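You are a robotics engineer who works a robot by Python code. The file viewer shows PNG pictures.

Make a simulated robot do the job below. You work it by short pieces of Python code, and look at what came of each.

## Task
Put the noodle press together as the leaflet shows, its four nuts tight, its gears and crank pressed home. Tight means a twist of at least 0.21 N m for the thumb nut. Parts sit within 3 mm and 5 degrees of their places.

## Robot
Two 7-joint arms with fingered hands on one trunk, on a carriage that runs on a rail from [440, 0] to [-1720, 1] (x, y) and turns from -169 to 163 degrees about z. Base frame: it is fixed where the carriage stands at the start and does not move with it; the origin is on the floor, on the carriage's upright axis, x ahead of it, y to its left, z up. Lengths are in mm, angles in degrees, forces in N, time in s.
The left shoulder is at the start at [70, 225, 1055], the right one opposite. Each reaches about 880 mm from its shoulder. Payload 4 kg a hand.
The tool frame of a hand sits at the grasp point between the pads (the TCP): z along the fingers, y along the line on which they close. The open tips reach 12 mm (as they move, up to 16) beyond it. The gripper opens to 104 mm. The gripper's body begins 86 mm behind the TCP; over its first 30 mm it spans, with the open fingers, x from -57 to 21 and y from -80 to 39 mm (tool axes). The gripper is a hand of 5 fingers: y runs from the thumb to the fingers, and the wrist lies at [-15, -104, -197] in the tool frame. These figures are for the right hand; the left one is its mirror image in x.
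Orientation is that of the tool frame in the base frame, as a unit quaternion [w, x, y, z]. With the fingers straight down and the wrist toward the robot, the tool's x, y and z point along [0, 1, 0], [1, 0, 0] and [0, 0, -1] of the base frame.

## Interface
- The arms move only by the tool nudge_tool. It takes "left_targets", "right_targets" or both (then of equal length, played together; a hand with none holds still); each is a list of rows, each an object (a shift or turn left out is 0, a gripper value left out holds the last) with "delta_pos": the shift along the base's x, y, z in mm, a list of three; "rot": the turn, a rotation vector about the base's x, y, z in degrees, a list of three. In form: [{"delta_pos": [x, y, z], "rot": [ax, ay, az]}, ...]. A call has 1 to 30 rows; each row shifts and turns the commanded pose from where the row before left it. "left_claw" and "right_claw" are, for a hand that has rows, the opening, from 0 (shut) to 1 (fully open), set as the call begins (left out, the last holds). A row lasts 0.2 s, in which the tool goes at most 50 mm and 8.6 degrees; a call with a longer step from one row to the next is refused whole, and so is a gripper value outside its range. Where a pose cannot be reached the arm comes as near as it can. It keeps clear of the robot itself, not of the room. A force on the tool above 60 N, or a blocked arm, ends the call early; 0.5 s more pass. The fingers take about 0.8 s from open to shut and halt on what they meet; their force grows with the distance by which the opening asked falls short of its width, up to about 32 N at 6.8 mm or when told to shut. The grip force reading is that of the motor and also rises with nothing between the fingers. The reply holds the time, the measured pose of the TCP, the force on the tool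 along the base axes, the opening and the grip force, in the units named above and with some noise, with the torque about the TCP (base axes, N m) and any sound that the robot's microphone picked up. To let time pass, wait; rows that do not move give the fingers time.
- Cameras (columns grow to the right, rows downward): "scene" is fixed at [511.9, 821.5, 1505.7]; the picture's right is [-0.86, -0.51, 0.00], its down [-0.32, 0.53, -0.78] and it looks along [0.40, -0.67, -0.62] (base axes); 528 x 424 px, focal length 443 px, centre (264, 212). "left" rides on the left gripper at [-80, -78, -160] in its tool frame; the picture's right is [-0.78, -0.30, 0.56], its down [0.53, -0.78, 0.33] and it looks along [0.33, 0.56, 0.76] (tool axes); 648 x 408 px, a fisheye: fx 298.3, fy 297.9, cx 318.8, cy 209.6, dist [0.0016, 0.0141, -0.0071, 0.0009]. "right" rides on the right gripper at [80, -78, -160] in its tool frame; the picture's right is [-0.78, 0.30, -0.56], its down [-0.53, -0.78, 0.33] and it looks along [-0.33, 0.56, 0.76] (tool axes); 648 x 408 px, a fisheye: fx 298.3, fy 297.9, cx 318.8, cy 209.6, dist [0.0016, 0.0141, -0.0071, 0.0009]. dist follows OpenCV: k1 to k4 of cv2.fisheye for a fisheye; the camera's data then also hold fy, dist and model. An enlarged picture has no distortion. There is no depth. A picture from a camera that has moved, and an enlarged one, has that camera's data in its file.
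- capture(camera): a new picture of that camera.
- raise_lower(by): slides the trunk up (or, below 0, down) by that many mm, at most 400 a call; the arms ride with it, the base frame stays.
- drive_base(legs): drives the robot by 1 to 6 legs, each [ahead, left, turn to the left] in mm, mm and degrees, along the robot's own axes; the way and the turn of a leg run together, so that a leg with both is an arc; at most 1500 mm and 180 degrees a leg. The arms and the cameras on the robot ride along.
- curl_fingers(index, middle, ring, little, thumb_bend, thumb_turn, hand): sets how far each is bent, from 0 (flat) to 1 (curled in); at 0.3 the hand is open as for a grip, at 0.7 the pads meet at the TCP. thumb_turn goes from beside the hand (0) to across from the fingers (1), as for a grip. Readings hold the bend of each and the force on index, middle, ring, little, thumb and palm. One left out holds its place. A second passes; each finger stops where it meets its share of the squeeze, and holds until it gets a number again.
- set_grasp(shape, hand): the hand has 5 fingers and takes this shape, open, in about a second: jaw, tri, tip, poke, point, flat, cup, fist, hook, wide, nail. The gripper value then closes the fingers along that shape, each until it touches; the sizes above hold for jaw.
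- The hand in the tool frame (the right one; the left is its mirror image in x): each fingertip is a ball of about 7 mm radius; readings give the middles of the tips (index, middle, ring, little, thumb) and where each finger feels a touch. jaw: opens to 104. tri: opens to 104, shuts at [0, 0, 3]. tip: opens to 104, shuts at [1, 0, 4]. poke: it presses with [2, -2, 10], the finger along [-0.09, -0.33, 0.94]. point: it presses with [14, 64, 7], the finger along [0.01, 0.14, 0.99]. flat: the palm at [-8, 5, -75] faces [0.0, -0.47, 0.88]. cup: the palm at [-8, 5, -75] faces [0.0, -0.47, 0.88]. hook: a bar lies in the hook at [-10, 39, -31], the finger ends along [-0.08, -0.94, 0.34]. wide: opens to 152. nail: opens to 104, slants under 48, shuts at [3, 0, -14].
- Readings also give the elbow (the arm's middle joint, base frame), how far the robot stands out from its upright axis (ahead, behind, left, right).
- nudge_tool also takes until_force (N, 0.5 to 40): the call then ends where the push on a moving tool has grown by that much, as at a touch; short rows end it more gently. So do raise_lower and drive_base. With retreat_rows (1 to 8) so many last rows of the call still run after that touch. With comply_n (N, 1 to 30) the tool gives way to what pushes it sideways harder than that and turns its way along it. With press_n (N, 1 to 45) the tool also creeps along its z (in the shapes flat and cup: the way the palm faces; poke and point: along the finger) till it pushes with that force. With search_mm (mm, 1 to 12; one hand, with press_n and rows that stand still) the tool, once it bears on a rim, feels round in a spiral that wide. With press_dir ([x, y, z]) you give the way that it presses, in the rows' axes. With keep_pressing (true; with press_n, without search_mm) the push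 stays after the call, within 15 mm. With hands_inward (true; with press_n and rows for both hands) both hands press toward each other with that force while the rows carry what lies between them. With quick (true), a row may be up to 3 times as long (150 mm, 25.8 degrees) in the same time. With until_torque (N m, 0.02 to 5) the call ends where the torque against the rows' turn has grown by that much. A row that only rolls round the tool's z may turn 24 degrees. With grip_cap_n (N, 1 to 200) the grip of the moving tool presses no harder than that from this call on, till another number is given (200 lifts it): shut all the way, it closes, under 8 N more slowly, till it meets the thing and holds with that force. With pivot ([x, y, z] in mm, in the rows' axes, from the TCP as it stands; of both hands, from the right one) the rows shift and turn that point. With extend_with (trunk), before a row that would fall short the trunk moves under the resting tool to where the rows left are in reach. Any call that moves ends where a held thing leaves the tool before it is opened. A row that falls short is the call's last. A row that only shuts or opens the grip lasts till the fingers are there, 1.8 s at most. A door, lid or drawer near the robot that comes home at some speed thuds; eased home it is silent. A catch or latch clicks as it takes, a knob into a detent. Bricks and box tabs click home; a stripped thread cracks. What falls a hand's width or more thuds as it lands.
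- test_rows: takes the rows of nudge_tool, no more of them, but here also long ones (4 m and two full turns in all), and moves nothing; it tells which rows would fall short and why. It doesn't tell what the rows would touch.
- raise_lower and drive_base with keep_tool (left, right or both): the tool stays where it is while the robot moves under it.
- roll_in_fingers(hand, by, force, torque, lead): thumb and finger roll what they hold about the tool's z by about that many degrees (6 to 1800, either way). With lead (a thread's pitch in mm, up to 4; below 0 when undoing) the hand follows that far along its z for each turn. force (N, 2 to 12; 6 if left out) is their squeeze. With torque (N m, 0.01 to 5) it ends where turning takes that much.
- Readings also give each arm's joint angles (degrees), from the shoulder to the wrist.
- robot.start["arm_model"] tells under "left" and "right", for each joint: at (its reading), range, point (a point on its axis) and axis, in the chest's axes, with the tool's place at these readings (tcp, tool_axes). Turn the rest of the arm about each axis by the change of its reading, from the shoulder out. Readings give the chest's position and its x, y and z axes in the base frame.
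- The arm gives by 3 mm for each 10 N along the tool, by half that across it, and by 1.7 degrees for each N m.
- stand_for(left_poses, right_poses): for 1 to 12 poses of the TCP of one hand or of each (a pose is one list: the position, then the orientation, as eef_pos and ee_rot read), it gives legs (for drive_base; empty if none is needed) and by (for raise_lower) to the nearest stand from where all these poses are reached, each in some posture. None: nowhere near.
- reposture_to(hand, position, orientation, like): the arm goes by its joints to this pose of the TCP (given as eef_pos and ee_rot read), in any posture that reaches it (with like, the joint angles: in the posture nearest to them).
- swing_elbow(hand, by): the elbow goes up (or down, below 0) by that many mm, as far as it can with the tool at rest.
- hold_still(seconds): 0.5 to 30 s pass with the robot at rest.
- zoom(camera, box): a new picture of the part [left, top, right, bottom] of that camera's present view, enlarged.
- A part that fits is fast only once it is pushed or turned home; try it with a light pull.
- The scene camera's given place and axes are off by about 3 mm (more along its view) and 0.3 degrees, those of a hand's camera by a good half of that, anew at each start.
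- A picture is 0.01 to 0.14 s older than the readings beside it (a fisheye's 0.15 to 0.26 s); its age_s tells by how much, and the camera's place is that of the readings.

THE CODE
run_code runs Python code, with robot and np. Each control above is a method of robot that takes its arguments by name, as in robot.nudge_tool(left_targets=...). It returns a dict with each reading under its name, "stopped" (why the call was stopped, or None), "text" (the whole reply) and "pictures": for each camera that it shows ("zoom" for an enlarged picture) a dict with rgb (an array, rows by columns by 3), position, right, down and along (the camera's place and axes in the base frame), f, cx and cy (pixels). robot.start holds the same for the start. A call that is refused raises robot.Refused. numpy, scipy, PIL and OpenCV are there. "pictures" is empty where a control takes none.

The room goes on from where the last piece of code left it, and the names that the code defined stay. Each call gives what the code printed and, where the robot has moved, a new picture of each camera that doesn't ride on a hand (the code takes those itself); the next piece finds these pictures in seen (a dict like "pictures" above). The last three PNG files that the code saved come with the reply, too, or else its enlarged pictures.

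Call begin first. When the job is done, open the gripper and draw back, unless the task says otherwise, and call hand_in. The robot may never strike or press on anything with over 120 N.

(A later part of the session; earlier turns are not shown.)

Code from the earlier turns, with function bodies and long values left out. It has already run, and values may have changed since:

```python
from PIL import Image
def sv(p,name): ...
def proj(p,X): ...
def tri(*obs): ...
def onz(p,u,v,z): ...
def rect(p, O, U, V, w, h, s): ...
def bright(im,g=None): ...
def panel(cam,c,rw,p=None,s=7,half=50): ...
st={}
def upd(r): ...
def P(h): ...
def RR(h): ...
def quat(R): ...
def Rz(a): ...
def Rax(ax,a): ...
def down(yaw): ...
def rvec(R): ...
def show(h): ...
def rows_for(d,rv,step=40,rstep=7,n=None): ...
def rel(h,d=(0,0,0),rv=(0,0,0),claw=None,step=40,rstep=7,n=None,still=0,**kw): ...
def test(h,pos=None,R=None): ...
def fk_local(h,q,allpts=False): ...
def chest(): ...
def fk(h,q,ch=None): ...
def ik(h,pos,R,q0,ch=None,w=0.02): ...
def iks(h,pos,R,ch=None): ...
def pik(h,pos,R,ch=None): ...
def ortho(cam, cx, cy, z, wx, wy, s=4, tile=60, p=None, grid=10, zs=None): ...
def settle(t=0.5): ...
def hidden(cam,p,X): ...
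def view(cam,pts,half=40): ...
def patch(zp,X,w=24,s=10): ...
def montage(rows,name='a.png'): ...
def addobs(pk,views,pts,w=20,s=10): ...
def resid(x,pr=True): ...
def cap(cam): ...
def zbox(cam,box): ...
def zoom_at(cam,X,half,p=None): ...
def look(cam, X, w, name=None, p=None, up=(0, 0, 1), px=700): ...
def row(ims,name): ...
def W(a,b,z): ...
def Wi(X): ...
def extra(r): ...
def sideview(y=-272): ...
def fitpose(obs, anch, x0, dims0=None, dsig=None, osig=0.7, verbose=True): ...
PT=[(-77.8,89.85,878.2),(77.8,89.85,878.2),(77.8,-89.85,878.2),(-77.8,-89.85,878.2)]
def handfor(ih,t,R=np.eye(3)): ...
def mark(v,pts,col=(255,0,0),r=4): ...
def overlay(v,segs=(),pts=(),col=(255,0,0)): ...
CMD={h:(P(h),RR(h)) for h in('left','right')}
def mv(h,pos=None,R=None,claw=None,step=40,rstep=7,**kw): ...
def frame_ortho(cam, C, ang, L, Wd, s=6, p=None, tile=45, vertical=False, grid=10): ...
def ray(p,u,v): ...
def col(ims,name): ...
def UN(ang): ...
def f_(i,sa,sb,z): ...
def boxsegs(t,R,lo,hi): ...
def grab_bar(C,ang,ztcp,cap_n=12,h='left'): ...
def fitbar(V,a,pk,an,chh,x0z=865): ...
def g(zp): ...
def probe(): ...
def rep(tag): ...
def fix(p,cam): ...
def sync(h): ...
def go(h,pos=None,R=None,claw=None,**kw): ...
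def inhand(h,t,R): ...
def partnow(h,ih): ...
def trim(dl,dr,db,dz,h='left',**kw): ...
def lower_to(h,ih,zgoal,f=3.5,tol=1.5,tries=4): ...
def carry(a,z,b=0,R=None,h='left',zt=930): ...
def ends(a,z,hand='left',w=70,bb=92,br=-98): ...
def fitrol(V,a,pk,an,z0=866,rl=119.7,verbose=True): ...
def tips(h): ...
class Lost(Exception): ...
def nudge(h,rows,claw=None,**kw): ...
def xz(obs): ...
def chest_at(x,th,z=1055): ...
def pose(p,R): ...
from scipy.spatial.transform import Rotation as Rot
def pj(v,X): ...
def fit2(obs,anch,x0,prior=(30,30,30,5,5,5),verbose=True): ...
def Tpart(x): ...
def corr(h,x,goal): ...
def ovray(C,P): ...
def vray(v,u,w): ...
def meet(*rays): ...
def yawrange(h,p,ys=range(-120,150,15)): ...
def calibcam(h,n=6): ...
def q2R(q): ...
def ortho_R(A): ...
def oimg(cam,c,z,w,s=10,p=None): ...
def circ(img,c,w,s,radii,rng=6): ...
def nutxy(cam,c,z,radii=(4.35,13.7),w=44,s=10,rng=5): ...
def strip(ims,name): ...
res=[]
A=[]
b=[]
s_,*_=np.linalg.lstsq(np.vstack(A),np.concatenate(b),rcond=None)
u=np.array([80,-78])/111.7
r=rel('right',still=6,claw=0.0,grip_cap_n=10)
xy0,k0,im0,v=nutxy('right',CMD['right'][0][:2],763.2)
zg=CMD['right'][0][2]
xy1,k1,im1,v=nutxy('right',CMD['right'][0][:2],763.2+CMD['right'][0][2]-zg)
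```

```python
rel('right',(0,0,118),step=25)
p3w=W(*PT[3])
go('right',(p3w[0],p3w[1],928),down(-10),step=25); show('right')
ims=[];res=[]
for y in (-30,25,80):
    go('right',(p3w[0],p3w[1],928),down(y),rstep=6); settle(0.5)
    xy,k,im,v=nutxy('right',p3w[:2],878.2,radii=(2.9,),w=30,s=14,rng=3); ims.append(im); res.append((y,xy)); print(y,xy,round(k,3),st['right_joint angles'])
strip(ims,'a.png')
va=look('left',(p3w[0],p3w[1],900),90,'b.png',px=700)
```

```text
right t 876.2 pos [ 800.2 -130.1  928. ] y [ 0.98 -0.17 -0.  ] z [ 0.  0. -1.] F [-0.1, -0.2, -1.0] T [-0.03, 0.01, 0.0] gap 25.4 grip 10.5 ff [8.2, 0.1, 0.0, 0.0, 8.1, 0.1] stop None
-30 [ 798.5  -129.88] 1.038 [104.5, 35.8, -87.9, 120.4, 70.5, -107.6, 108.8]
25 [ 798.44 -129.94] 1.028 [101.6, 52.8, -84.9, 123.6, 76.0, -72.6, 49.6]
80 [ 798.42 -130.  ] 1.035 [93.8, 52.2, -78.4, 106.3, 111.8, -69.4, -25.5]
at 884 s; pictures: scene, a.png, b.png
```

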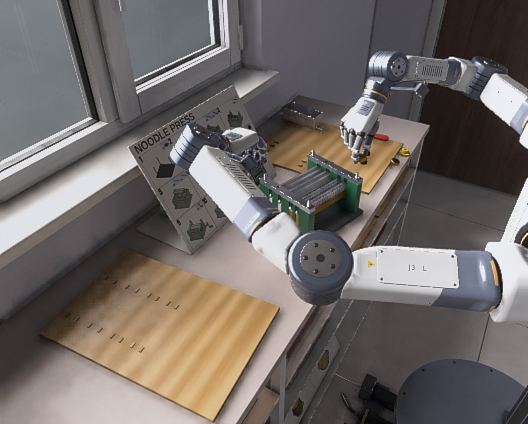

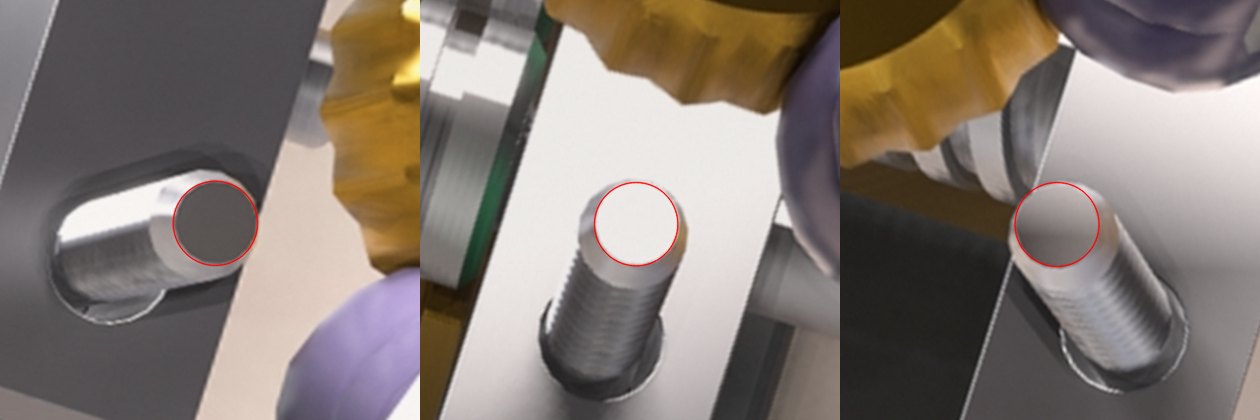

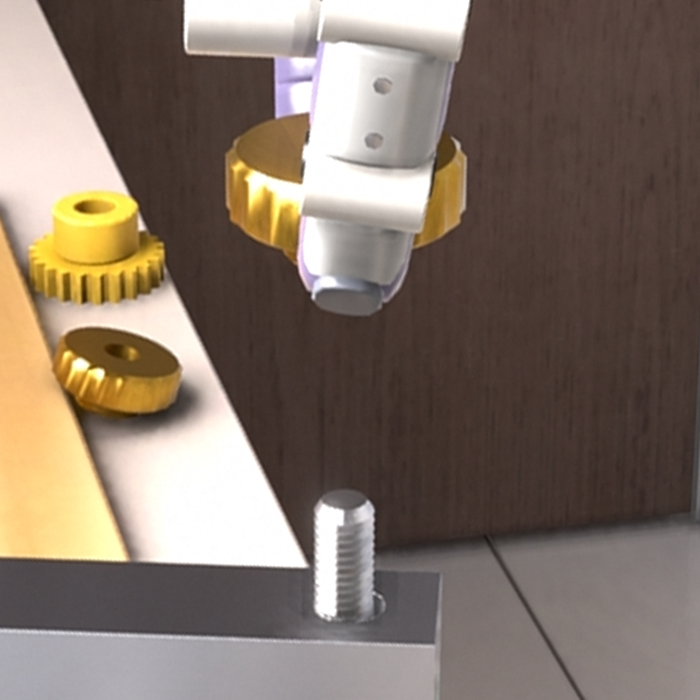

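```python
POST={3:np.array([798.45,-129.95])}
xy1,k1,im1,v=nutxy('right',CMD['right'][0][:2],CMD['right'][0][2]-0.3); off=xy1-CMD['right'][0][:2]; print(off,k1)
tg=POST[3]-0.5*off
go('right',(tg[0],tg[1],897),down(80),step=10)
vb=look('left',(tg[0],tg[1],882),70,px=500)
r=rel('right',(0,0,-12),step=1,until_force=2.5); show('right'); print(CMD['right'][0])
rel('right',still=3); print(st['right_mean force'])
va=look('left',(tg[0],tg[1],882),70,px=500)
vs=look('scene',(tg[0],tg[1],882),70,px=500)
IM=lambda v:Image.fromarray(np.asarray(v['rgb']))
strip([im1,IM(vb),IM(va),IM(vs)],'a.png')
```

```text
[-1.   -0.43] 1.0005086819745712
right t 888.6 pos [ 799.2 -130.1  883.5] y [0.17 0.98 0.  ] z [ 0.  0. -1.] F [0.1, 0.3, -0.5] T [-0.02, -0.01, -0.02] gap 25.7 grip 10.1 ff [8.0, 0.0, 0.0, 0.0, 8.0, 0.1] stop None
[ 798.94 -129.77  884.65]
[0.01, -0.37, -0.19]
at 890 s; pictures: scene, a.png
```

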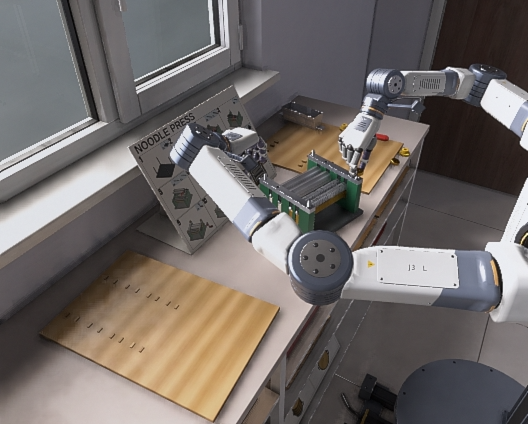

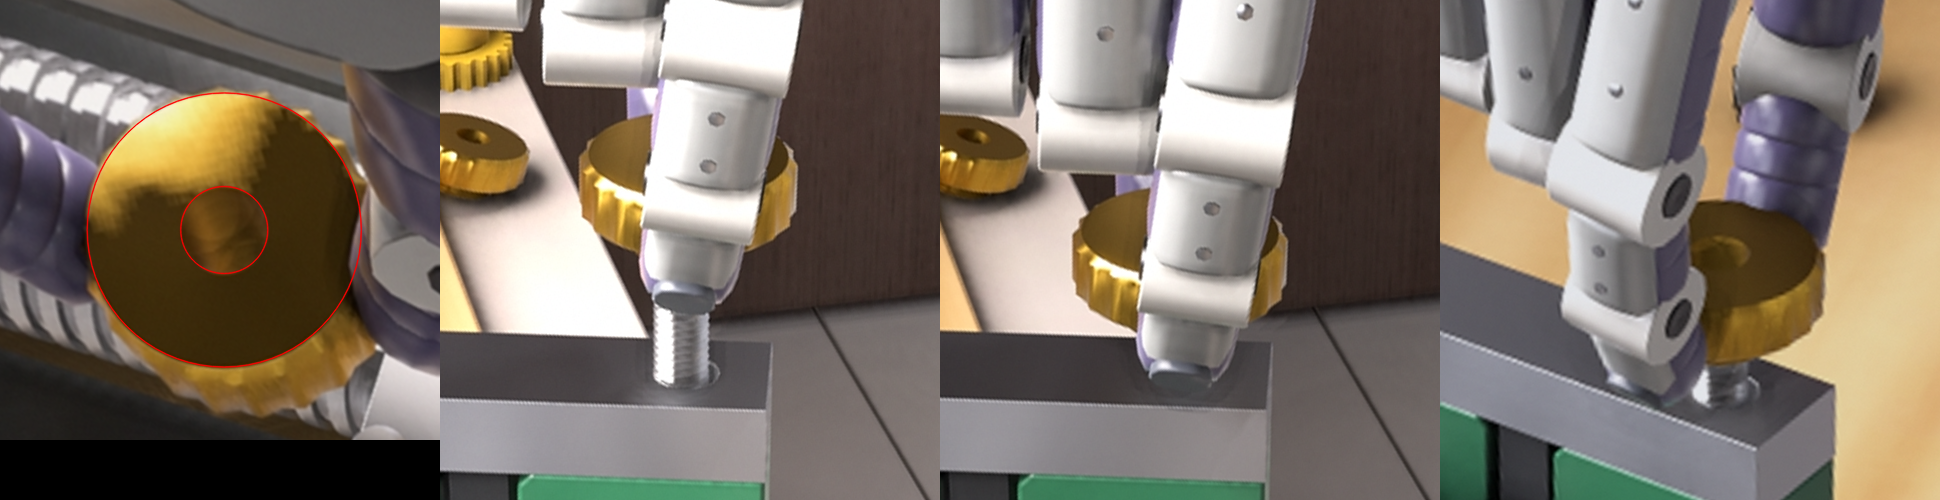

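```python
r=rel('right',(0,0,-10),step=0.8,until_force=2.5); show('right'); print(CMD['right'][0])
rel('right',still=3); print(st['right_mean force'],st['right_finger forces'],st['right_fingertips'])
va=look('left',(tg[0],tg[1],872),70,px=500)
vs=look('scene',(tg[0],tg[1],872),70,px=500)
vr=look('right',(tg[0],tg[1],872),70,px=500)
strip([IM(va),IM(vs),IM(vr)],'a.png')
```

```text
>> stopped in row 9 (right hand): the force on the tool changed by as much as was asked; the commanded pose now lies on the row's line, as far along as the tool got
right t 891.8 pos [ 800.1 -129.8  878.7] y [0.18 0.98 0.  ] z [ 0.  0. -1.] F [0.5, 0.6, 0.4] T [0.01, 0.06, -0.02] gap 25.2 grip 9.9 ff [8.0, 0.0, 0.0, 0.0, 8.2, 0.1] stop stopped in row 9 (right hand): the force on the tool changed by as much as was asked; the commanded pose now lies on the row's line, as far along as the tool got
[ 798.94 -129.77  878.7 ]
[0.08, -0.15, 0.88] [8.1, 0.0, 0.0, 0.0, 8.2, 0.0] [[-1.2, 19.6, 4.0], [-7.7, -2.6, -58.9], [-25.6, -4.2, -65.6], [-37.1, -5.9, -70.9], [-0.1, -18.7, 2.4]]
at 893 s; pictures: scene, a.png
```

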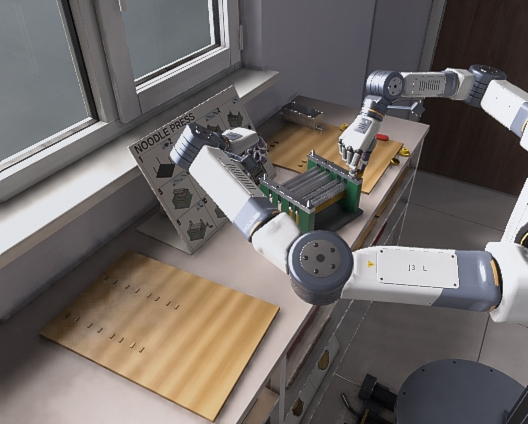

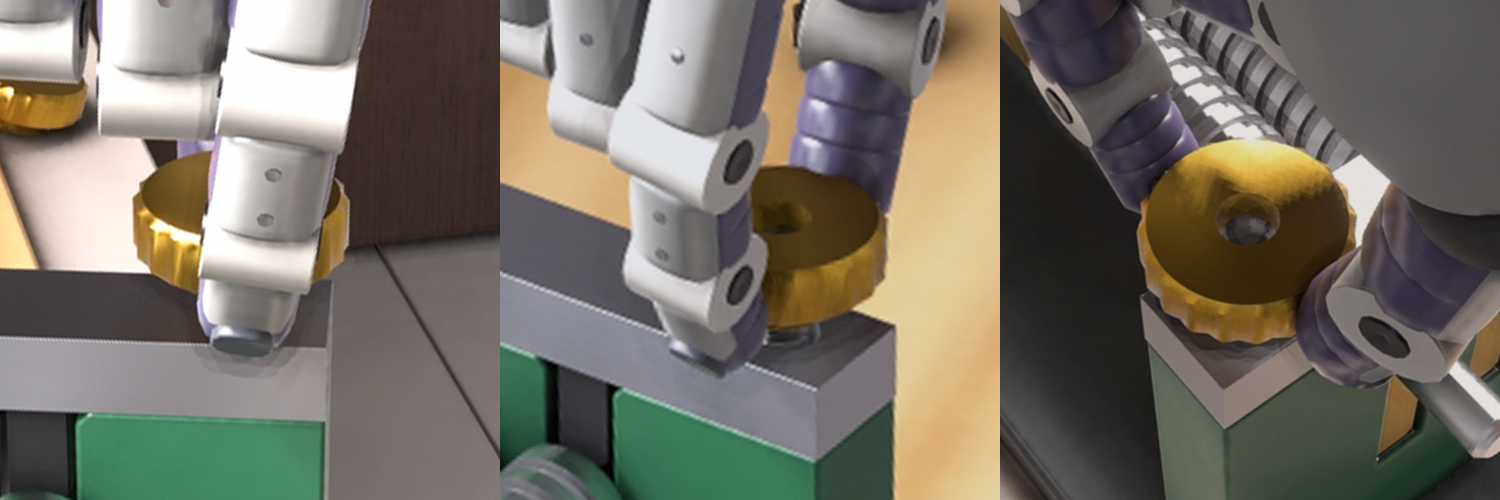

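```python
def nutz(i,zguess,h='right'):
    xy,k,im,v=nutxy(h,POST[i],zguess)
    C=np.array(v['position']); d=np.r_[xy,zguess]-C
    t=((POST[i]-C[:2])@d[:2])/(d[:2]@d[:2]); X=C+t*d
    return X[2],np.linalg.norm(X[:2]-POST[i]),k,im
z_,e_,k_,im=nutz(3,879); print(z_,e_,k_)
vs=look('scene',(tg[0],tg[1],868),50,px=600)
strip([im,IM(vs)],'a.png')
```

```text
880.3721657781459 0.10111137590732994 1.0201313701547379
at 893 s; pictures: a.png
```

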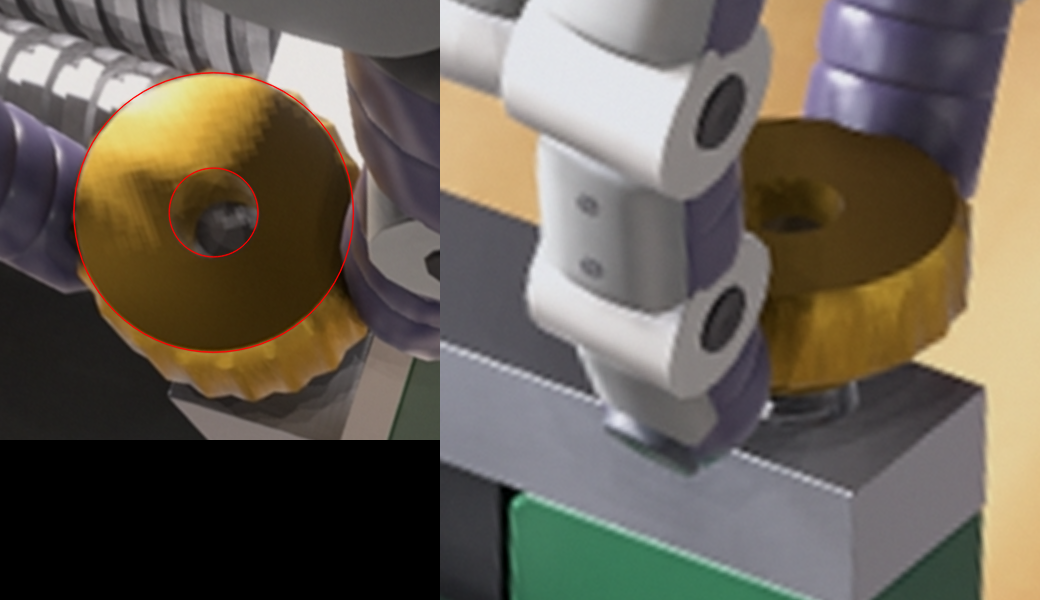

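```python
rows=[{"rot":[0,0,-7]} for i in range(15)]
r=robot.nudge_tool(right_targets=rows,press_n=3,until_torque=0.15); upd(r); print(r['stopped']); print(r['text'][-300:])
settle(0.5); sync('right'); show('right'); print(st['right_mean force'])
z_,e_,k_,im=nutz(3,880); print(z_,e_,k_)
vs=look('scene',(tg[0],tg[1],868),50,px=440)
va=look('left',(tg[0],tg[1],868),50,px=440)
strip([im,IM(vs),IM(va)],'a.png')
```

```text
None
ints allow a turn about the tool's z of: [100.0, -260.0]
trunk travel left (down, up): [-524.0, 416.0]
robot x, y, heading: [307.6, -2.8, 0.2]
stands out: [728.0, 2247.0, 435.0, 484.0]
chest position: [306.2, -0.1, 1029.0]
chest axes: [[1.0, 0.0052, 0.0003], [-0.0052, 1.0, 0.0], [-0.0003, 0.0, 1.0]]
right t 896.6 pos [ 798.2 -129.6  879.5] y [ 0.91 -0.42  0.  ] z [ 0.  0. -1.] F [-0.6, -0.7, 1.9] T [0.0, -0.02, 0.02] gap 24.9 grip 10.0 ff [8.3, 0.0, 0.0, 0.0, 8.0, 0.0] stop None
[-0.09, -0.18, 3.0]
879.5060811244239 0.9209432676473503 0.9932248109015003
at 897 s; pictures: scene, a.png
```

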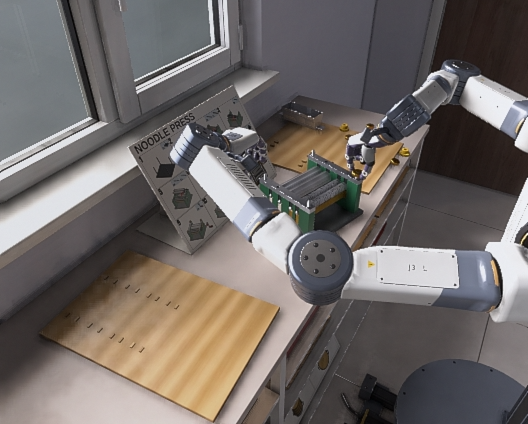

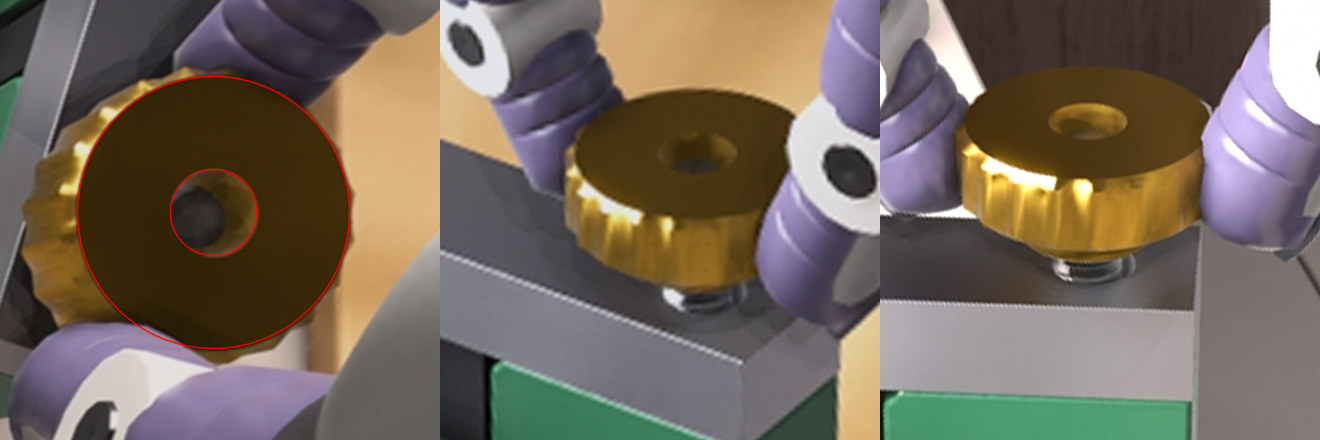

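```python
rel('right',(0,0,0.8),still=1)
rel('right',still=4,claw=0.38); show('right')
go('right',(POST[3][0],POST[3][1],880.0),down(73),rstep=8); show('right')
t0=st['t']
r=robot.roll_in_fingers(hand='right',by=720,force=6,torque=0.1,lead=1.25); upd(r); print(r['stopped']); print(r['text'][-500:]); print(st['t']-t0)
settle(0.5); sync('right'); show('right')
z_,e_,k_,im=nutz(3,878); print(z_,e_,k_)
vs=look('scene',(tg[0],tg[1],868),50,px=440)
strip([im,IM(vs)],'a.png')
```

```text
right t 899.3 pos [ 798.9 -130.1  878.5] y [ 0.91 -0.42 -0.  ] z [-0. -0. -1.] F [0.0, -0.3, 0.0] T [-0.04, 0.06, -0.02] gap 39.4 grip 0.1 ff [0.0, 0.0, 0.0, 0.1, 0.0, 0.0] stop None
right t 902.4 pos [ 798.7 -130.2  878.5] y [0.29 0.96 0.01] z [ 0.01  0.   -1.  ] F [0.0, 0.0, -0.4] T [-0.02, 0.03, 0.03] gap 39.4 grip 0.1 ff [0.0, 0.1, 0.0, 0.1, 0.1, 0.0] stop None
None
0]
right_fingertips: [[9.3, 22.0, 3.7], [-8.8, -2.2, -46.8], [-24.7, -5.8, -54.6], [-35.9, -6.5, -61.1], [-8.7, -22.7, 2.6]]
right_joint angles: [85.2, 54.3, -77.6, 111.3, 101.0, -63.2, -18.0]
right_elbow: [592.3, -488.1, 1021.9]
trunk travel left (down, up): [-531.0, 409.0]
robot x, y, heading: [307.6, -2.8, 0.2]
stands out: [728.0, 2247.0, 436.0, 561.0]
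chest position: [306.9, -1.3, 1036.3]
chest axes: [[1.0, 0.0052, 0.0], [-0.0052, 1.0, 0.0], [0.0, 0.0, 1.0]]
fingers rolled: 723.0
strokes: 18
38.30000000000007
right t 941.2 pos [ 799.7 -129.2  876.3] y [0.29 0.96 0.  ] z [ 0.01  0.   -1.  ] F [0.1, 0.8, 0.1] T [-0.03, 0.01, 0.0] gap 33.6 grip 0.1 ff [0.0, 0.0, 0.0, 0.1, 0.0, 0.0] stop None
879.2941114030626 0.13462373951250994 1.0069164227733347
at 941 s; pictures: scene, a.png
```

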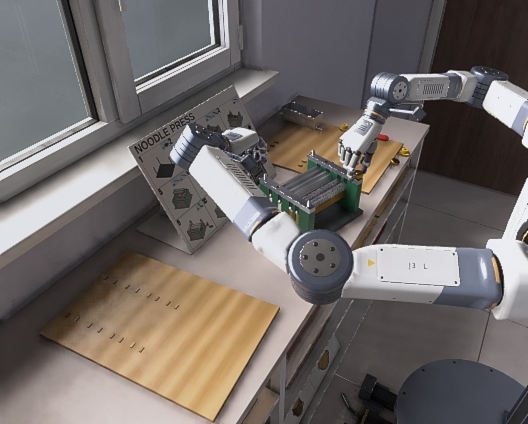

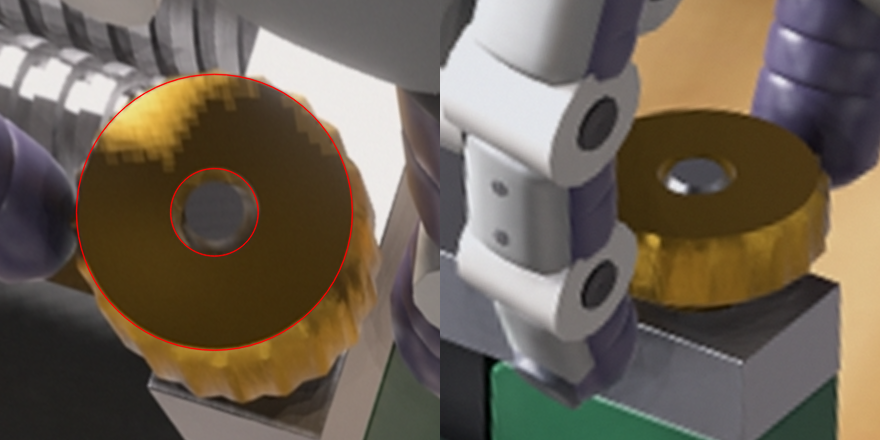

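```python
go('right',(POST[3][0],POST[3][1],878.3),down(73))
t0=st['t']
r=robot.roll_in_fingers(hand='right',by=1000,force=7,torque=0.1,lead=1.25); upd(r); print(r['stopped']); print(r['text'][-260:]); print(st['t']-t0)
settle(0.5); sync('right'); show('right')
z_,e_,k_,im=nutz(3,876); print(z_,e_,k_)
vs=look('scene',(tg[0],tg[1],868),50,px=440)
va=look('left',(tg[0],tg[1],868),50,px=440)
strip([im,IM(vs),IM(va)],'a.png')
```

```text
the twist at the wrist rose to the torque asked for
.6, -2.8, 0.2]
stands out: [728.0, 2247.0, 436.0, 562.0]
chest position: [306.9, -1.3, 1036.4]
chest axes: [[1.0, 0.0052, 0.0], [-0.0052, 1.0, 0.0], [0.0, 0.0, 1.0]]
fingers rolled: 564.0
strokes: 13
stopped: the twist at the wrist rose to the torque asked for
28.600000000000023
right t 971.0 pos [ 797.7 -130.9  875.2] y [ 0.3   0.95 -0.  ] z [-0. -0. -1.] F [-0.2, 0.5, -0.1] T [0.01, 0.06, -0.05] gap 32.7 grip 0.1 ff [0.0, 0.1, 0.1, 0.0, 0.0, 0.0] stop None
874.967388251983 0.07985744265609274 0.9981511860815138
at 971 s; pictures: scene, a.png
```

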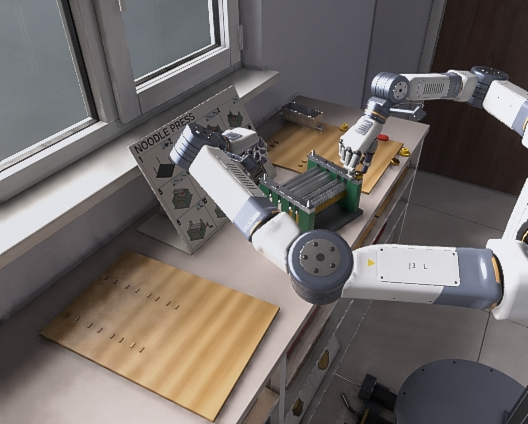

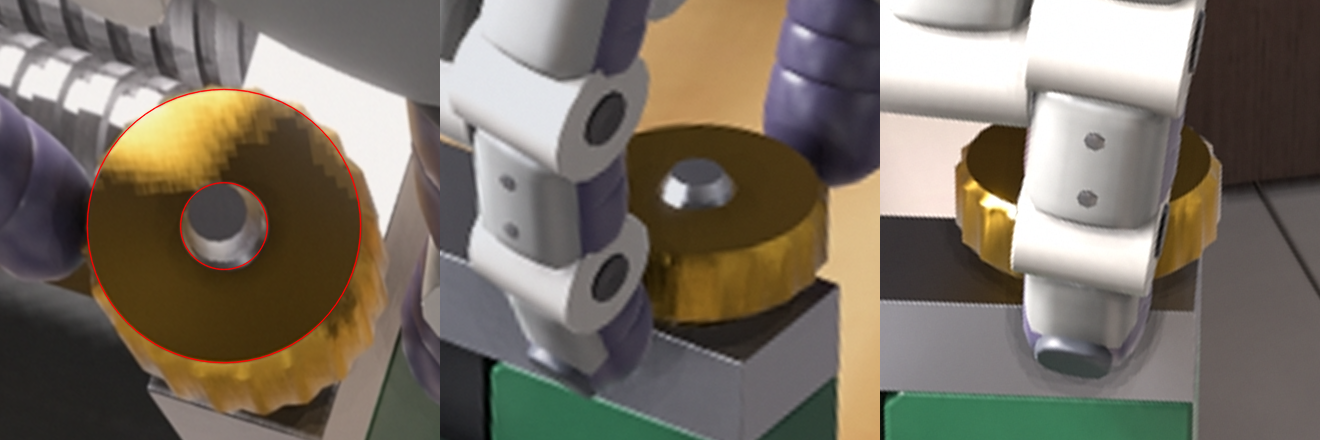

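```python
def meanT(h,n=5):
    T=[];F=[]
    for i in range(n):
        r=robot.hold_still(seconds=0.5); upd(r); T.append(r[h+'_torque']); F.append(r[h+'_mean force'])
    return np.mean(T,0),np.mean(F,0)
go('right',(POST[3][0],POST[3][1],876.2),down(88),claw=0.38)
T0,F0=meanT('right',6); print('open',T0,F0)
rel('right',still=6,claw=0.0,grip_cap_n=22); show('right'); print(st['right_fingertips'])
T1,F1=meanT('right',4); print('shut',T1,F1)
ims=[nutxy('right',POST[3],876)[2]]
tot=0
for i in range(10):
    r=robot.nudge_tool(right_targets=[{"rot":[0,0,-1]}]*4,until_torque=0.3); upd(r)
    T,F=meanT('right',3); tot+=4
    print(tot,r['stopped'],T,F,st['right_fingertips'][0],st['right_fingertips'][4],st['right_finger forces'][0],[l for l in r['text'].split('\n') if 'sound' in l or 'heard' in l])
    if T[2]>0.29 or r['stopped']: break
sync('right')
ims.append(nutxy('right',POST[3],876)[2]); strip(ims,'a.png')
```

```text
open [0.01 0.   0.01] [0.05 0.05 0.05]
right t 977.6 pos [ 796.4 -128.8  876. ] y [ 0.03  1.   -0.  ] z [-0. -0. -1.] F [-2.6, -0.4, 0.2] T [0.02, 0.0, 0.12] gap 21.9 grip 21.9 ff [22.3, 0.0, 0.0, 0.1, 21.5, 0.0] stop None
[[0.3, 17.4, 3.9], [-7.3, -3.2, -59.2], [-25.0, -5.3, -64.7], [-37.5, -5.2, -70.6], [-0.7, -18.8, 2.7]]
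shut [-0.01  0.02  0.14] [-2.57  0.41 -0.01]
4 None [-0.    0.06  0.22] [-1.36 -0.09 -0.01] [1.4, 18.4, 3.9] [0.5, -18.5, 3.4] 20.6 []
8 None [-0.01  0.03  0.25] [-0.43 -0.01 -0.1 ] [1.2, 17.7, 4.3] [1.5, -20.1, 3.6] 20.8 []
12 None [ 0.01  0.01 -0.  ] [-5.59  1.46  0.2 ] [2.2, 16.5, 2.5] [7.2, -15.6, 1.6] 17.6 []
16 None [ 0.    0.04 -0.06] [-10.79   3.28   0.11] [2.6, 14.5, 2.9] [3.4, -16.4, 2.6] 17.2 []
20 None [ 0.01  0.06 -0.08] [-12.9    4.88  -0.1 ] [1.9, 14.7, 2.6] [1.2, -16.2, 1.8] 19.5 []
24 None [0.   0.06 0.02] [-13.56   6.07  -0.16] [1.9, 14.7, 2.6] [0.0, -16.9, 1.6] 20.9 []
28 None [0.03 0.04 0.19] [-13.84   7.53  -0.03] [1.0, 14.8, 3.3] [0.0, -16.6, 2.0] 23.5 []
32 None [0.04 0.04 0.18] [-11.39   6.97  -0.21] [1.5, 14.8, 2.9] [-0.4, -16.3, 2.8] 24.6 []
36 None [0.01 0.03 0.17] [-9.89 13.48  0.12] [2.6, 10.1, 2.9] [10.0, 5.1, -4.0] 21.3 []
40 None [0.02 0.03 0.09] [-4.85 20.82  0.13] [1.3, 8.3, 2.7] [9.4, 5.0, -4.1] 27.5 []
at 1006 s; pictures: scene, a.png
```

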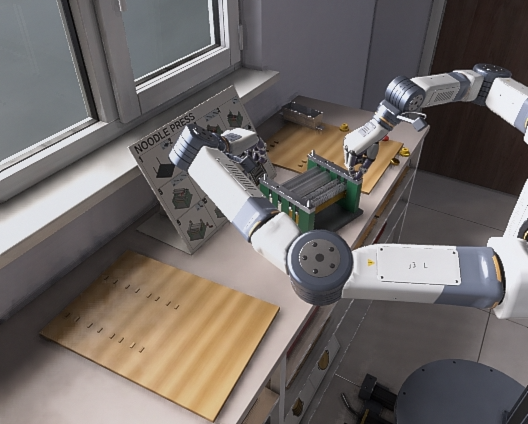

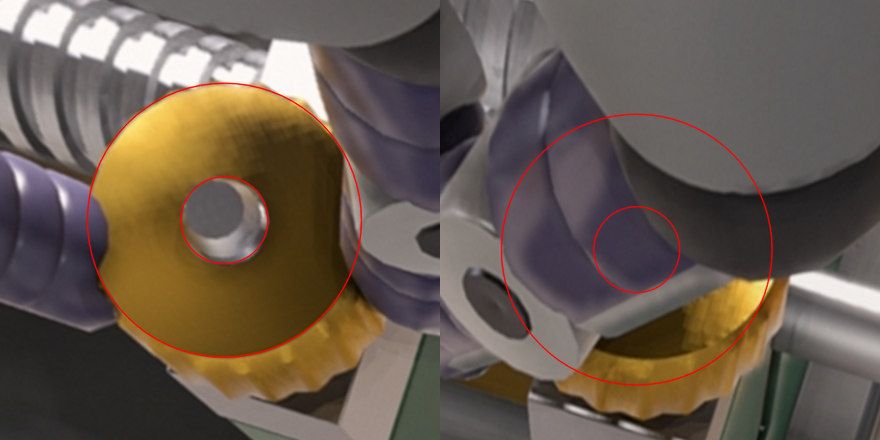

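```python
show('right')
rel('right',still=5,claw=0.45); show('right'); print(st['right_fingertips'])
rel('right',(0,0,50),step=10,still=2); show('right')
go('right',(POST[3][0],POST[3][1],928),down(25)); settle(0.5)
xy,k,im,v=nutxy('right',POST[3],876); print(xy,k)
xy2,k2,im2,v=nutxy('right',POST[3],878.2,radii=(3.0,),w=30,s=14,rng=3); print(xy2,k2)
strip([im,im2],'a.png')
vs=look('scene',W(0,0,830),330,'b.png',px=900)
for i in range(4): print(i,pj(vs,W(*PT[i]))[0])
```

```text
right t 1006.4 pos [ 794.8 -119.9  877.4] y [0.66 0.75 0.01] z [-0.    0.01 -1.  ] F [-4.1, 21.3, -0.3] T [0.01, 0.04, 0.09] gap 8.4 grip 22.0 ff [27.5, 0.1, 0.1, 0.1, 0.0, 0.0] stop None
right t 1009.9 pos [ 794.8 -115.7  876.3] y [0.66 0.75 0.01] z [-0.    0.01 -1.  ] F [-0.2, 0.5, 0.1] T [0.0, 0.03, -0.01] gap 48.2 grip 0.0 ff [0.0, 0.0, 0.0, 0.0, 0.0, 0.0] stop None
[[0.6, 31.0, 4.9], [-8.6, -3.8, -47.5], [-25.0, -7.6, -55.6], [-36.0, -8.9, -61.8], [0.9, -32.3, 3.1]]
right t 1011.5 pos [ 798.3 -129.2  927.8] y [ 0.67  0.74 -0.  ] z [-0.  0. -1.] F [-0.4, 0.1, 0.2] T [0.01, 0.01, -0.01] gap 48.2 grip 0.0 ff [0.0, 0.1, 0.0, 0.0, 0.1, 0.1] stop None
[ 798.31 -127.09] 1.011922620525081
[ 798.2 -127.2] 1.0
0 [448.89 536.12]
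1 [116.98 364.88]
2 [450.01 172.72]
3 [774.17 313.87]
at 1013 s; pictures: scene, a.png, b.png
```

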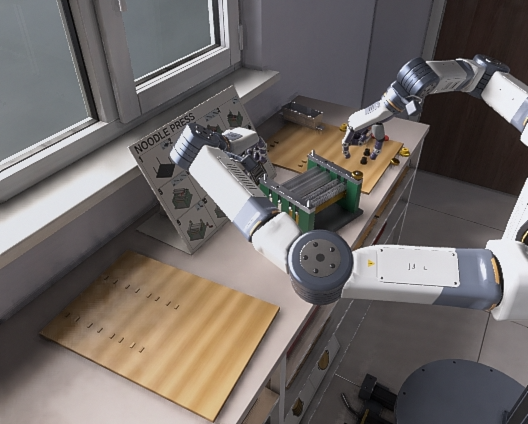

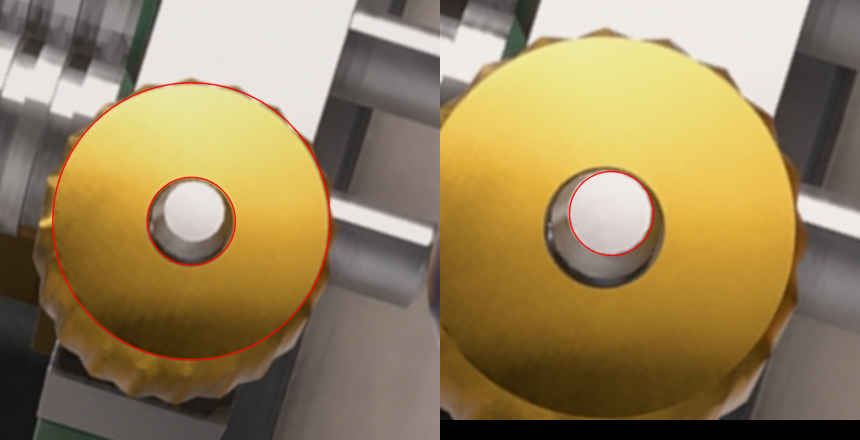

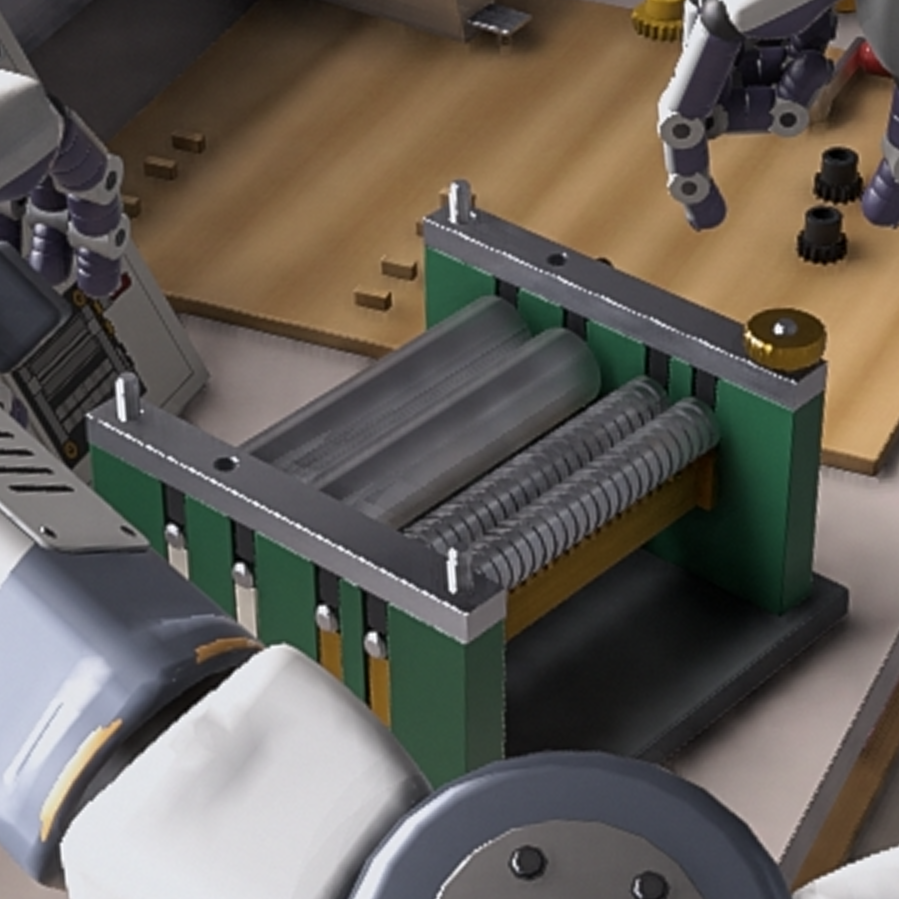

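```python
print('CMD',CMD['right'][0])
def sync2(h,n=8):
    Ps=[];Qs=[]
    for i in range(n):
        r=robot.hold_still(seconds=0.5); upd(r); Ps.append(r[h+'_eef_pos']); q=r[h+'_ee_rot']; Qs.append([q[1],q[2],q[3],q[0]])
    old=CMD[h][0].copy()
    CMD[h]=(np.mean(Ps,0),Rot.from_quat(Qs).mean().as_matrix())
    print('sync2',h,CMD[h][0],'was',old,'sd',np.std(Ps,0))
sync2('right')
for y in (25,80):
    go('right',(POST[3][0],POST[3][1],928),down(y)); settle(0.5); show('right')
    xy2,k2,im2,v=nutxy('right',POST[3],878.2,radii=(3.0,),w=30,s=14,rng=3); print(xy2,k2)
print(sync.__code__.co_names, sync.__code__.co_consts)
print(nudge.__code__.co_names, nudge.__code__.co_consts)
```

```text
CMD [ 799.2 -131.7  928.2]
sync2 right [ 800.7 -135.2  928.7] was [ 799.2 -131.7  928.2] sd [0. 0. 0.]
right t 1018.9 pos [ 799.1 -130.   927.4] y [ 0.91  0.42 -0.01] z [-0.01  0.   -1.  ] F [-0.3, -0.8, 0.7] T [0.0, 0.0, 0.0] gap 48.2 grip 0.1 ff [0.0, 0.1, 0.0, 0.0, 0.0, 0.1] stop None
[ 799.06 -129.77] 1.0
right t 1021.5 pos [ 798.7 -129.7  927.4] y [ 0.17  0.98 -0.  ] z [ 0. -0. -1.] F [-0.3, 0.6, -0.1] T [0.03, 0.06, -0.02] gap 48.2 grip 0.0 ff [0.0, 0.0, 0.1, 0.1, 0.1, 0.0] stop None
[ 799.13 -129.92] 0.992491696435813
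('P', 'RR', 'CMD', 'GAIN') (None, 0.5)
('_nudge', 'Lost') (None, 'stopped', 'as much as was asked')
at 1022 s; pictures: scene, 2528_zoom.png, 2532_zoom.png
```

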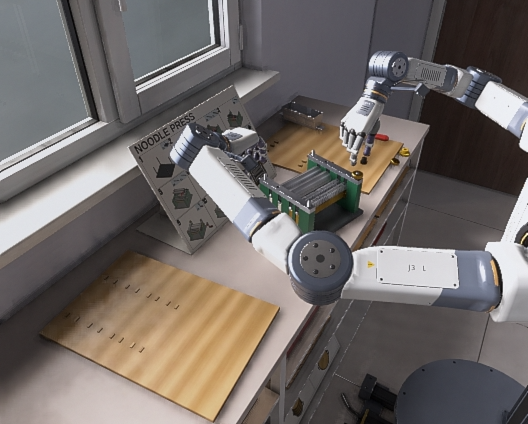

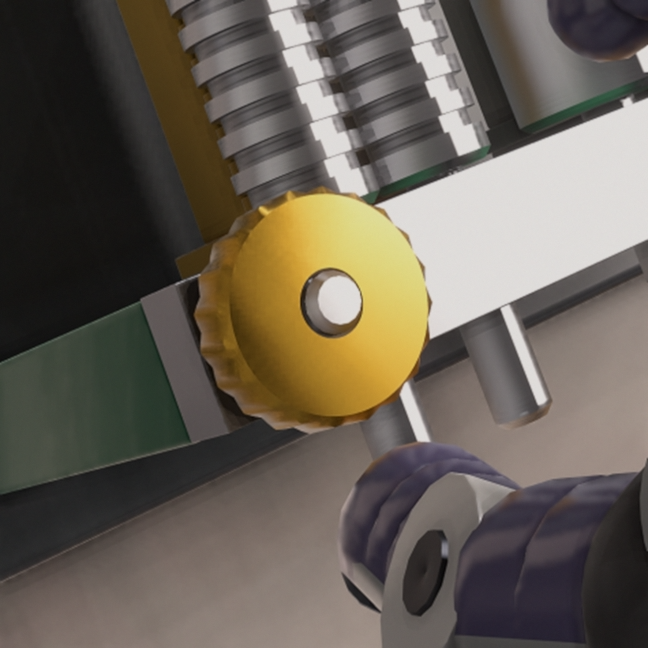

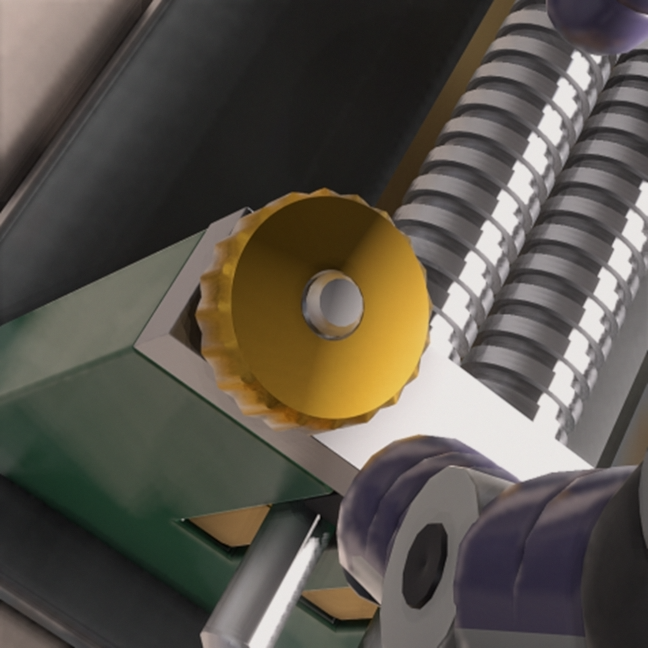

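```python
POST[3]=np.array([798.9,-129.9])
go('right',(POST[3][0],POST[3][1],900),down(80),claw=0.40)
mv('right',(POST[3][0],POST[3][1],876.2),down(80),step=5,until_force=3); rel('right',still=2); show('right')
xy,k,imA,v=nutxy('right',POST[3],876); print(xy-CMD['right'][0][:2],k)
t0=st['t']
r=robot.roll_in_fingers(hand='right',by=120,force=12,torque=0.3,lead=1.25); upd(r); print(r['stopped']); print(r['text'][-260:]); print(st['t']-t0)
settle(0.5); show('right'); print(CMD['right'][0], st['right_fingertips'])
sync('right')
xy,k,imB,v=nutxy('right',POST[3],876); print(xy,k)
strip([imA,imB],'a.png')
```

```text
right t 1024.7 pos [ 798.1 -130.6  875.8] y [ 0.17  0.98 -0.  ] z [ 0. -0. -1.] F [-0.7, -0.1, 0.0] T [-0.02, 0.04, -0.01] gap 39.2 grip 0.1 ff [0.0, 0.0, 0.0, 0.0, 0.0, 0.0] stop None
[-0.06 -0.49] 1.0042049099925663
the twist at the wrist rose to the torque asked for
.9, 0.2]
stands out: [729.0, 2247.0, 433.0, 518.0]
chest position: [305.7, -0.4, 1022.0]
chest axes: [[1.0, 0.0052, 0.0], [-0.0052, 1.0, 0.0001], [0.0, -0.0001, 1.0]]
fingers rolled: 104.0
strokes: 4
stopped: the twist at the wrist rose to the torque asked for
26.09999999999991
right t 1051.3 pos [ 798.2 -128.1  874.8] y [ 1.   -0.08  0.  ] z [ 0.    0.01 -1.  ] F [0.4, -0.5, 1.0] T [-0.01, 0.02, 0.0] gap 33.9 grip 0.0 ff [0.0, 0.2, 0.0, 0.1, 0.0, 0.1] stop None
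[ 798.78 -130.02  876.13] [[-0.2, 22.5, 4.0], [-8.6, -3.8, -47.5], [-24.2, -6.7, -55.9], [-37.3, -7.3, -61.6], [0.1, -24.6, 2.8]]
[ 798.41 -129.33] 1.0106806083104747
at 1051 s; pictures: scene, a.png
```

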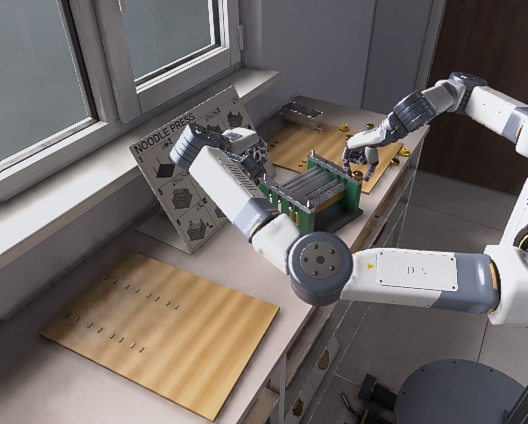

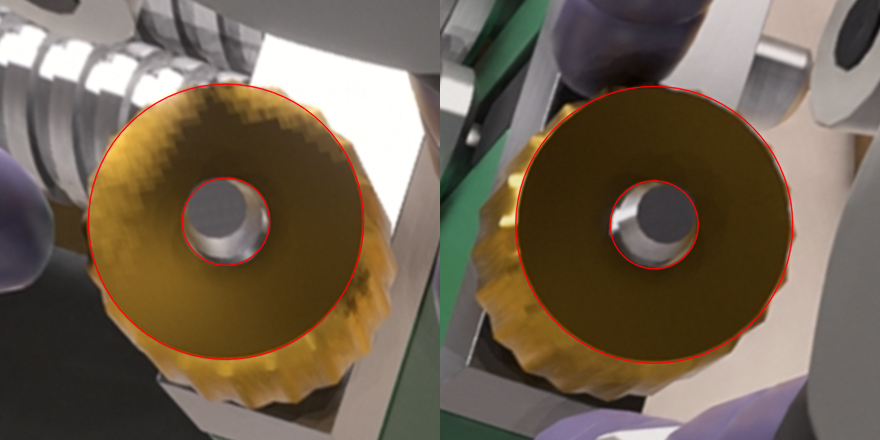

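```python
def fsync(h):
    sync2(h,1)
fsync('right')
rel('right',(0,0,45),step=12,still=1)
r=robot.set_grasp(shape='tri',hand='right'); upd(r)
go('right',(POST[3][0],POST[3][1],915),down(85),claw=0.40)
mv('right',(POST[3][0],POST[3][1],876.2),down(85),step=6,until_force=3); rel('right',still=2); show('right')
xy,k,imA,v=nutxy('right',POST[3],876); print(xy-CMD['right'][0][:2],k)
T0,F0=meanT('right',4); print('open',T0,F0)
keep=(CMD['right'][0].copy(),CMD['right'][1].copy())
r=robot.nudge_tool(right_targets=[{}]*6,right_claw=0.0,grip_cap_n=24); upd(r); show('right'); print(st['right_fingertips'])
T1,F1=meanT('right',4); print('shut',T1,F1)
imB=nutxy('right',POST[3],876)[2]; strip([imA,imB],'a.png')
```

```text
sync2 right [ 798.1 -128.1  874.6] was [ 798.2 -128.1  874.8] sd [0. 0. 0.]
right t 1059.6 pos [ 799.8 -129.6  875.2] y [0.09 1.   0.  ] z [ 0.01  0.   -1.  ] F [-0.3, 0.7, -0.2] T [0.0, -0.02, -0.04] gap 39.8 grip 0.0 ff [0.0, 0.0, 0.0, 0.0, 0.0, 0.0] stop None
[-1.86 -0.94] 1.0015997438058117
open [-0.02 -0.   -0.01] [-0.05 -0.09 -0.18]
right t 1063.8 pos [ 800.7 -129.6  876. ] y [0.09 1.   0.  ] z [ 0.01  0.   -1.  ] F [-1.6, 0.3, 0.3] T [0.07, -0.03, 0.0] gap 19.1 grip 16.7 ff [9.6, 6.3, 0.0, 0.0, 15.9, 0.0] stop None
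[[9.0, 15.5, 3.4], [-9.0, 16.2, 3.6], [-24.9, -6.0, -63.8], [-35.7, -6.4, -68.8], [-0.2, -20.7, 2.9]]
shut [ 0.02  0.03 -0.04] [-2.21  0.6  -0.1 ]
at 1066 s; pictures: scene, a.png
```

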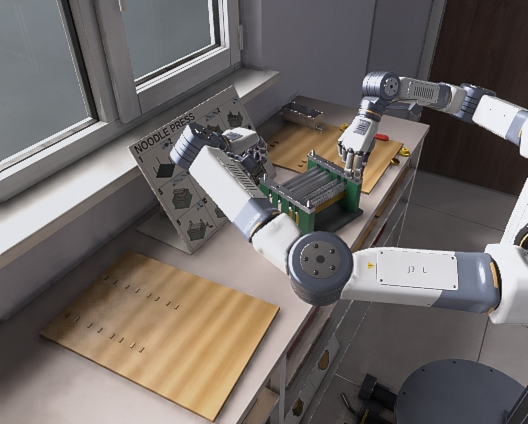

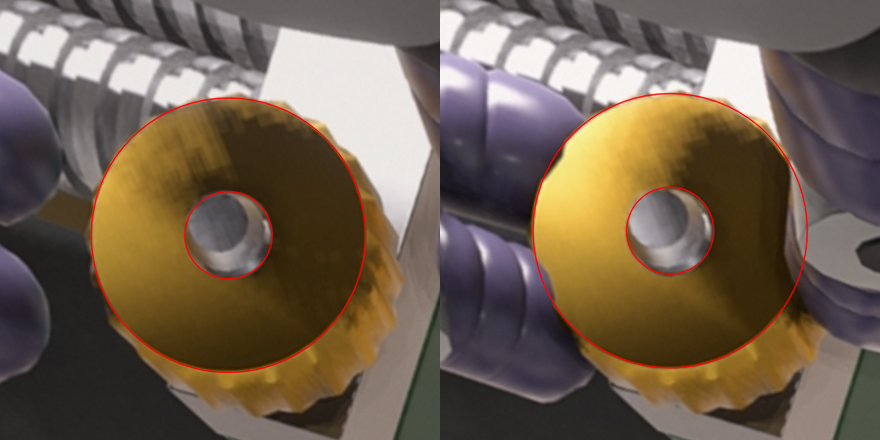

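```python
def raw(h,d=(0,0,0),rv=(0,0,0),n=1,**kw):
    """plain relative rows; updates CMD by the same amount, without blending in readings"""
    rows=[{"delta_pos":[float(x)/n for x in d],"rot":[float(x)/n for x in rv]} for i in range(n)]
    r=robot.nudge_tool(**{h+'_targets':rows},**kw); upd(r)
    if not r['stopped']:
        CMD[h]=(CMD[h][0]+np.array(d,float),Rot.from_rotvec(np.radians(rv)).as_matrix()@CMD[h][1])
    return r
raw('right',(-1.5,-0.3,0),n=2)
T1,F1=meanT('right',3); print('centred',T1,F1,st['right_finger forces'])
tot=0
for i in range(12):
    r=raw('right',rv=(0,0,-2),n=2)
    T,F=meanT('right',3); tot+=2
    print(tot,r['stopped'],T,F,st['right_fingertips'][0],st['right_fingertips'][1],st['right_fingertips'][4],st['right_finger forces'])
    if T[2]>0.28 or r['stopped'] or np.hypot(F[0],F[1])>5: break
imC=nutxy('right',POST[3],876)[2]; strip([imB,imC],'a.png')
```

```text
centred [ 0.04 -0.02 -0.04] [ 1.26  1.83 -0.06] [8.6, 7.6, 0.1, 0.0, 15.0, 0.0]
2 None [ 0.04 -0.02  0.  ] [0.92 0.55 0.12] [8.8, 15.1, 4.3] [-9.0, 17.0, 3.3] [-1.2, -19.8, 3.2] [7.8, 8.0, 0.0, 0.1, 15.6, 0.0]
4 None [ 0.03 -0.02  0.08] [ 1.81  1.89 -0.02] [8.8, 15.1, 4.3] [-7.5, 16.3, 3.7] [0.2, -18.4, 3.7] [12.8, 12.0, 0.0, 0.0, 20.5, 0.0]
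6 None [ 0.05 -0.01  0.18] [2.03 1.34 0.04] [8.8, 15.1, 4.3] [-7.5, 16.3, 3.7] [1.0, -19.5, 2.4] [12.9, 13.4, 0.1, 0.0, 22.2, 0.0]
8 None [0.04 0.01 0.17] [-0.99  1.63 -0.22] [8.8, 15.1, 4.3] [-9.9, 16.4, 3.1] [0.1, -19.4, 1.9] [13.8, 11.7, 0.1, 0.0, 21.5, 0.0]
10 None [0.06 0.01 0.19] [-2.24  2.76  0.24] [8.8, 15.1, 4.3] [-9.9, 16.4, 3.1] [0.1, -19.4, 1.9] [15.0, 11.5, 0.1, 0.0, 21.0, 0.0]
12 None [0.04 0.01 0.18] [-1.48  2.42 -0.06] [8.2, 15.2, 5.2] [-9.9, 16.4, 3.1] [-1.2, -19.1, 1.1] [16.1, 11.5, 0.1, 0.0, 21.0, 0.0]
14 None [0.08 0.04 0.24] [-2.09  3.05 -0.11] [8.2, 15.2, 5.2] [-9.9, 16.4, 3.1] [-1.2, -19.1, 1.1] [18.2, 11.5, 0.1, 0.0, 21.6, 0.1]
16 None [0.03 0.04 0.27] [-2.03  2.34  0.04] [9.3, 13.3, 4.6] [-9.9, 16.4, 3.1] [-1.2, -19.1, 1.1] [18.2, 11.8, 0.0, 0.0, 22.3, 0.0]
18 None [0.03 0.01 0.34] [-2.78  1.89  0.19] [9.3, 13.3, 4.6] [-9.9, 16.4, 3.1] [-1.2, -19.1, 1.1] [18.7, 11.8, 0.0, 0.1, 22.9, 0.1]
at 1088 s; pictures: scene, a.png
```

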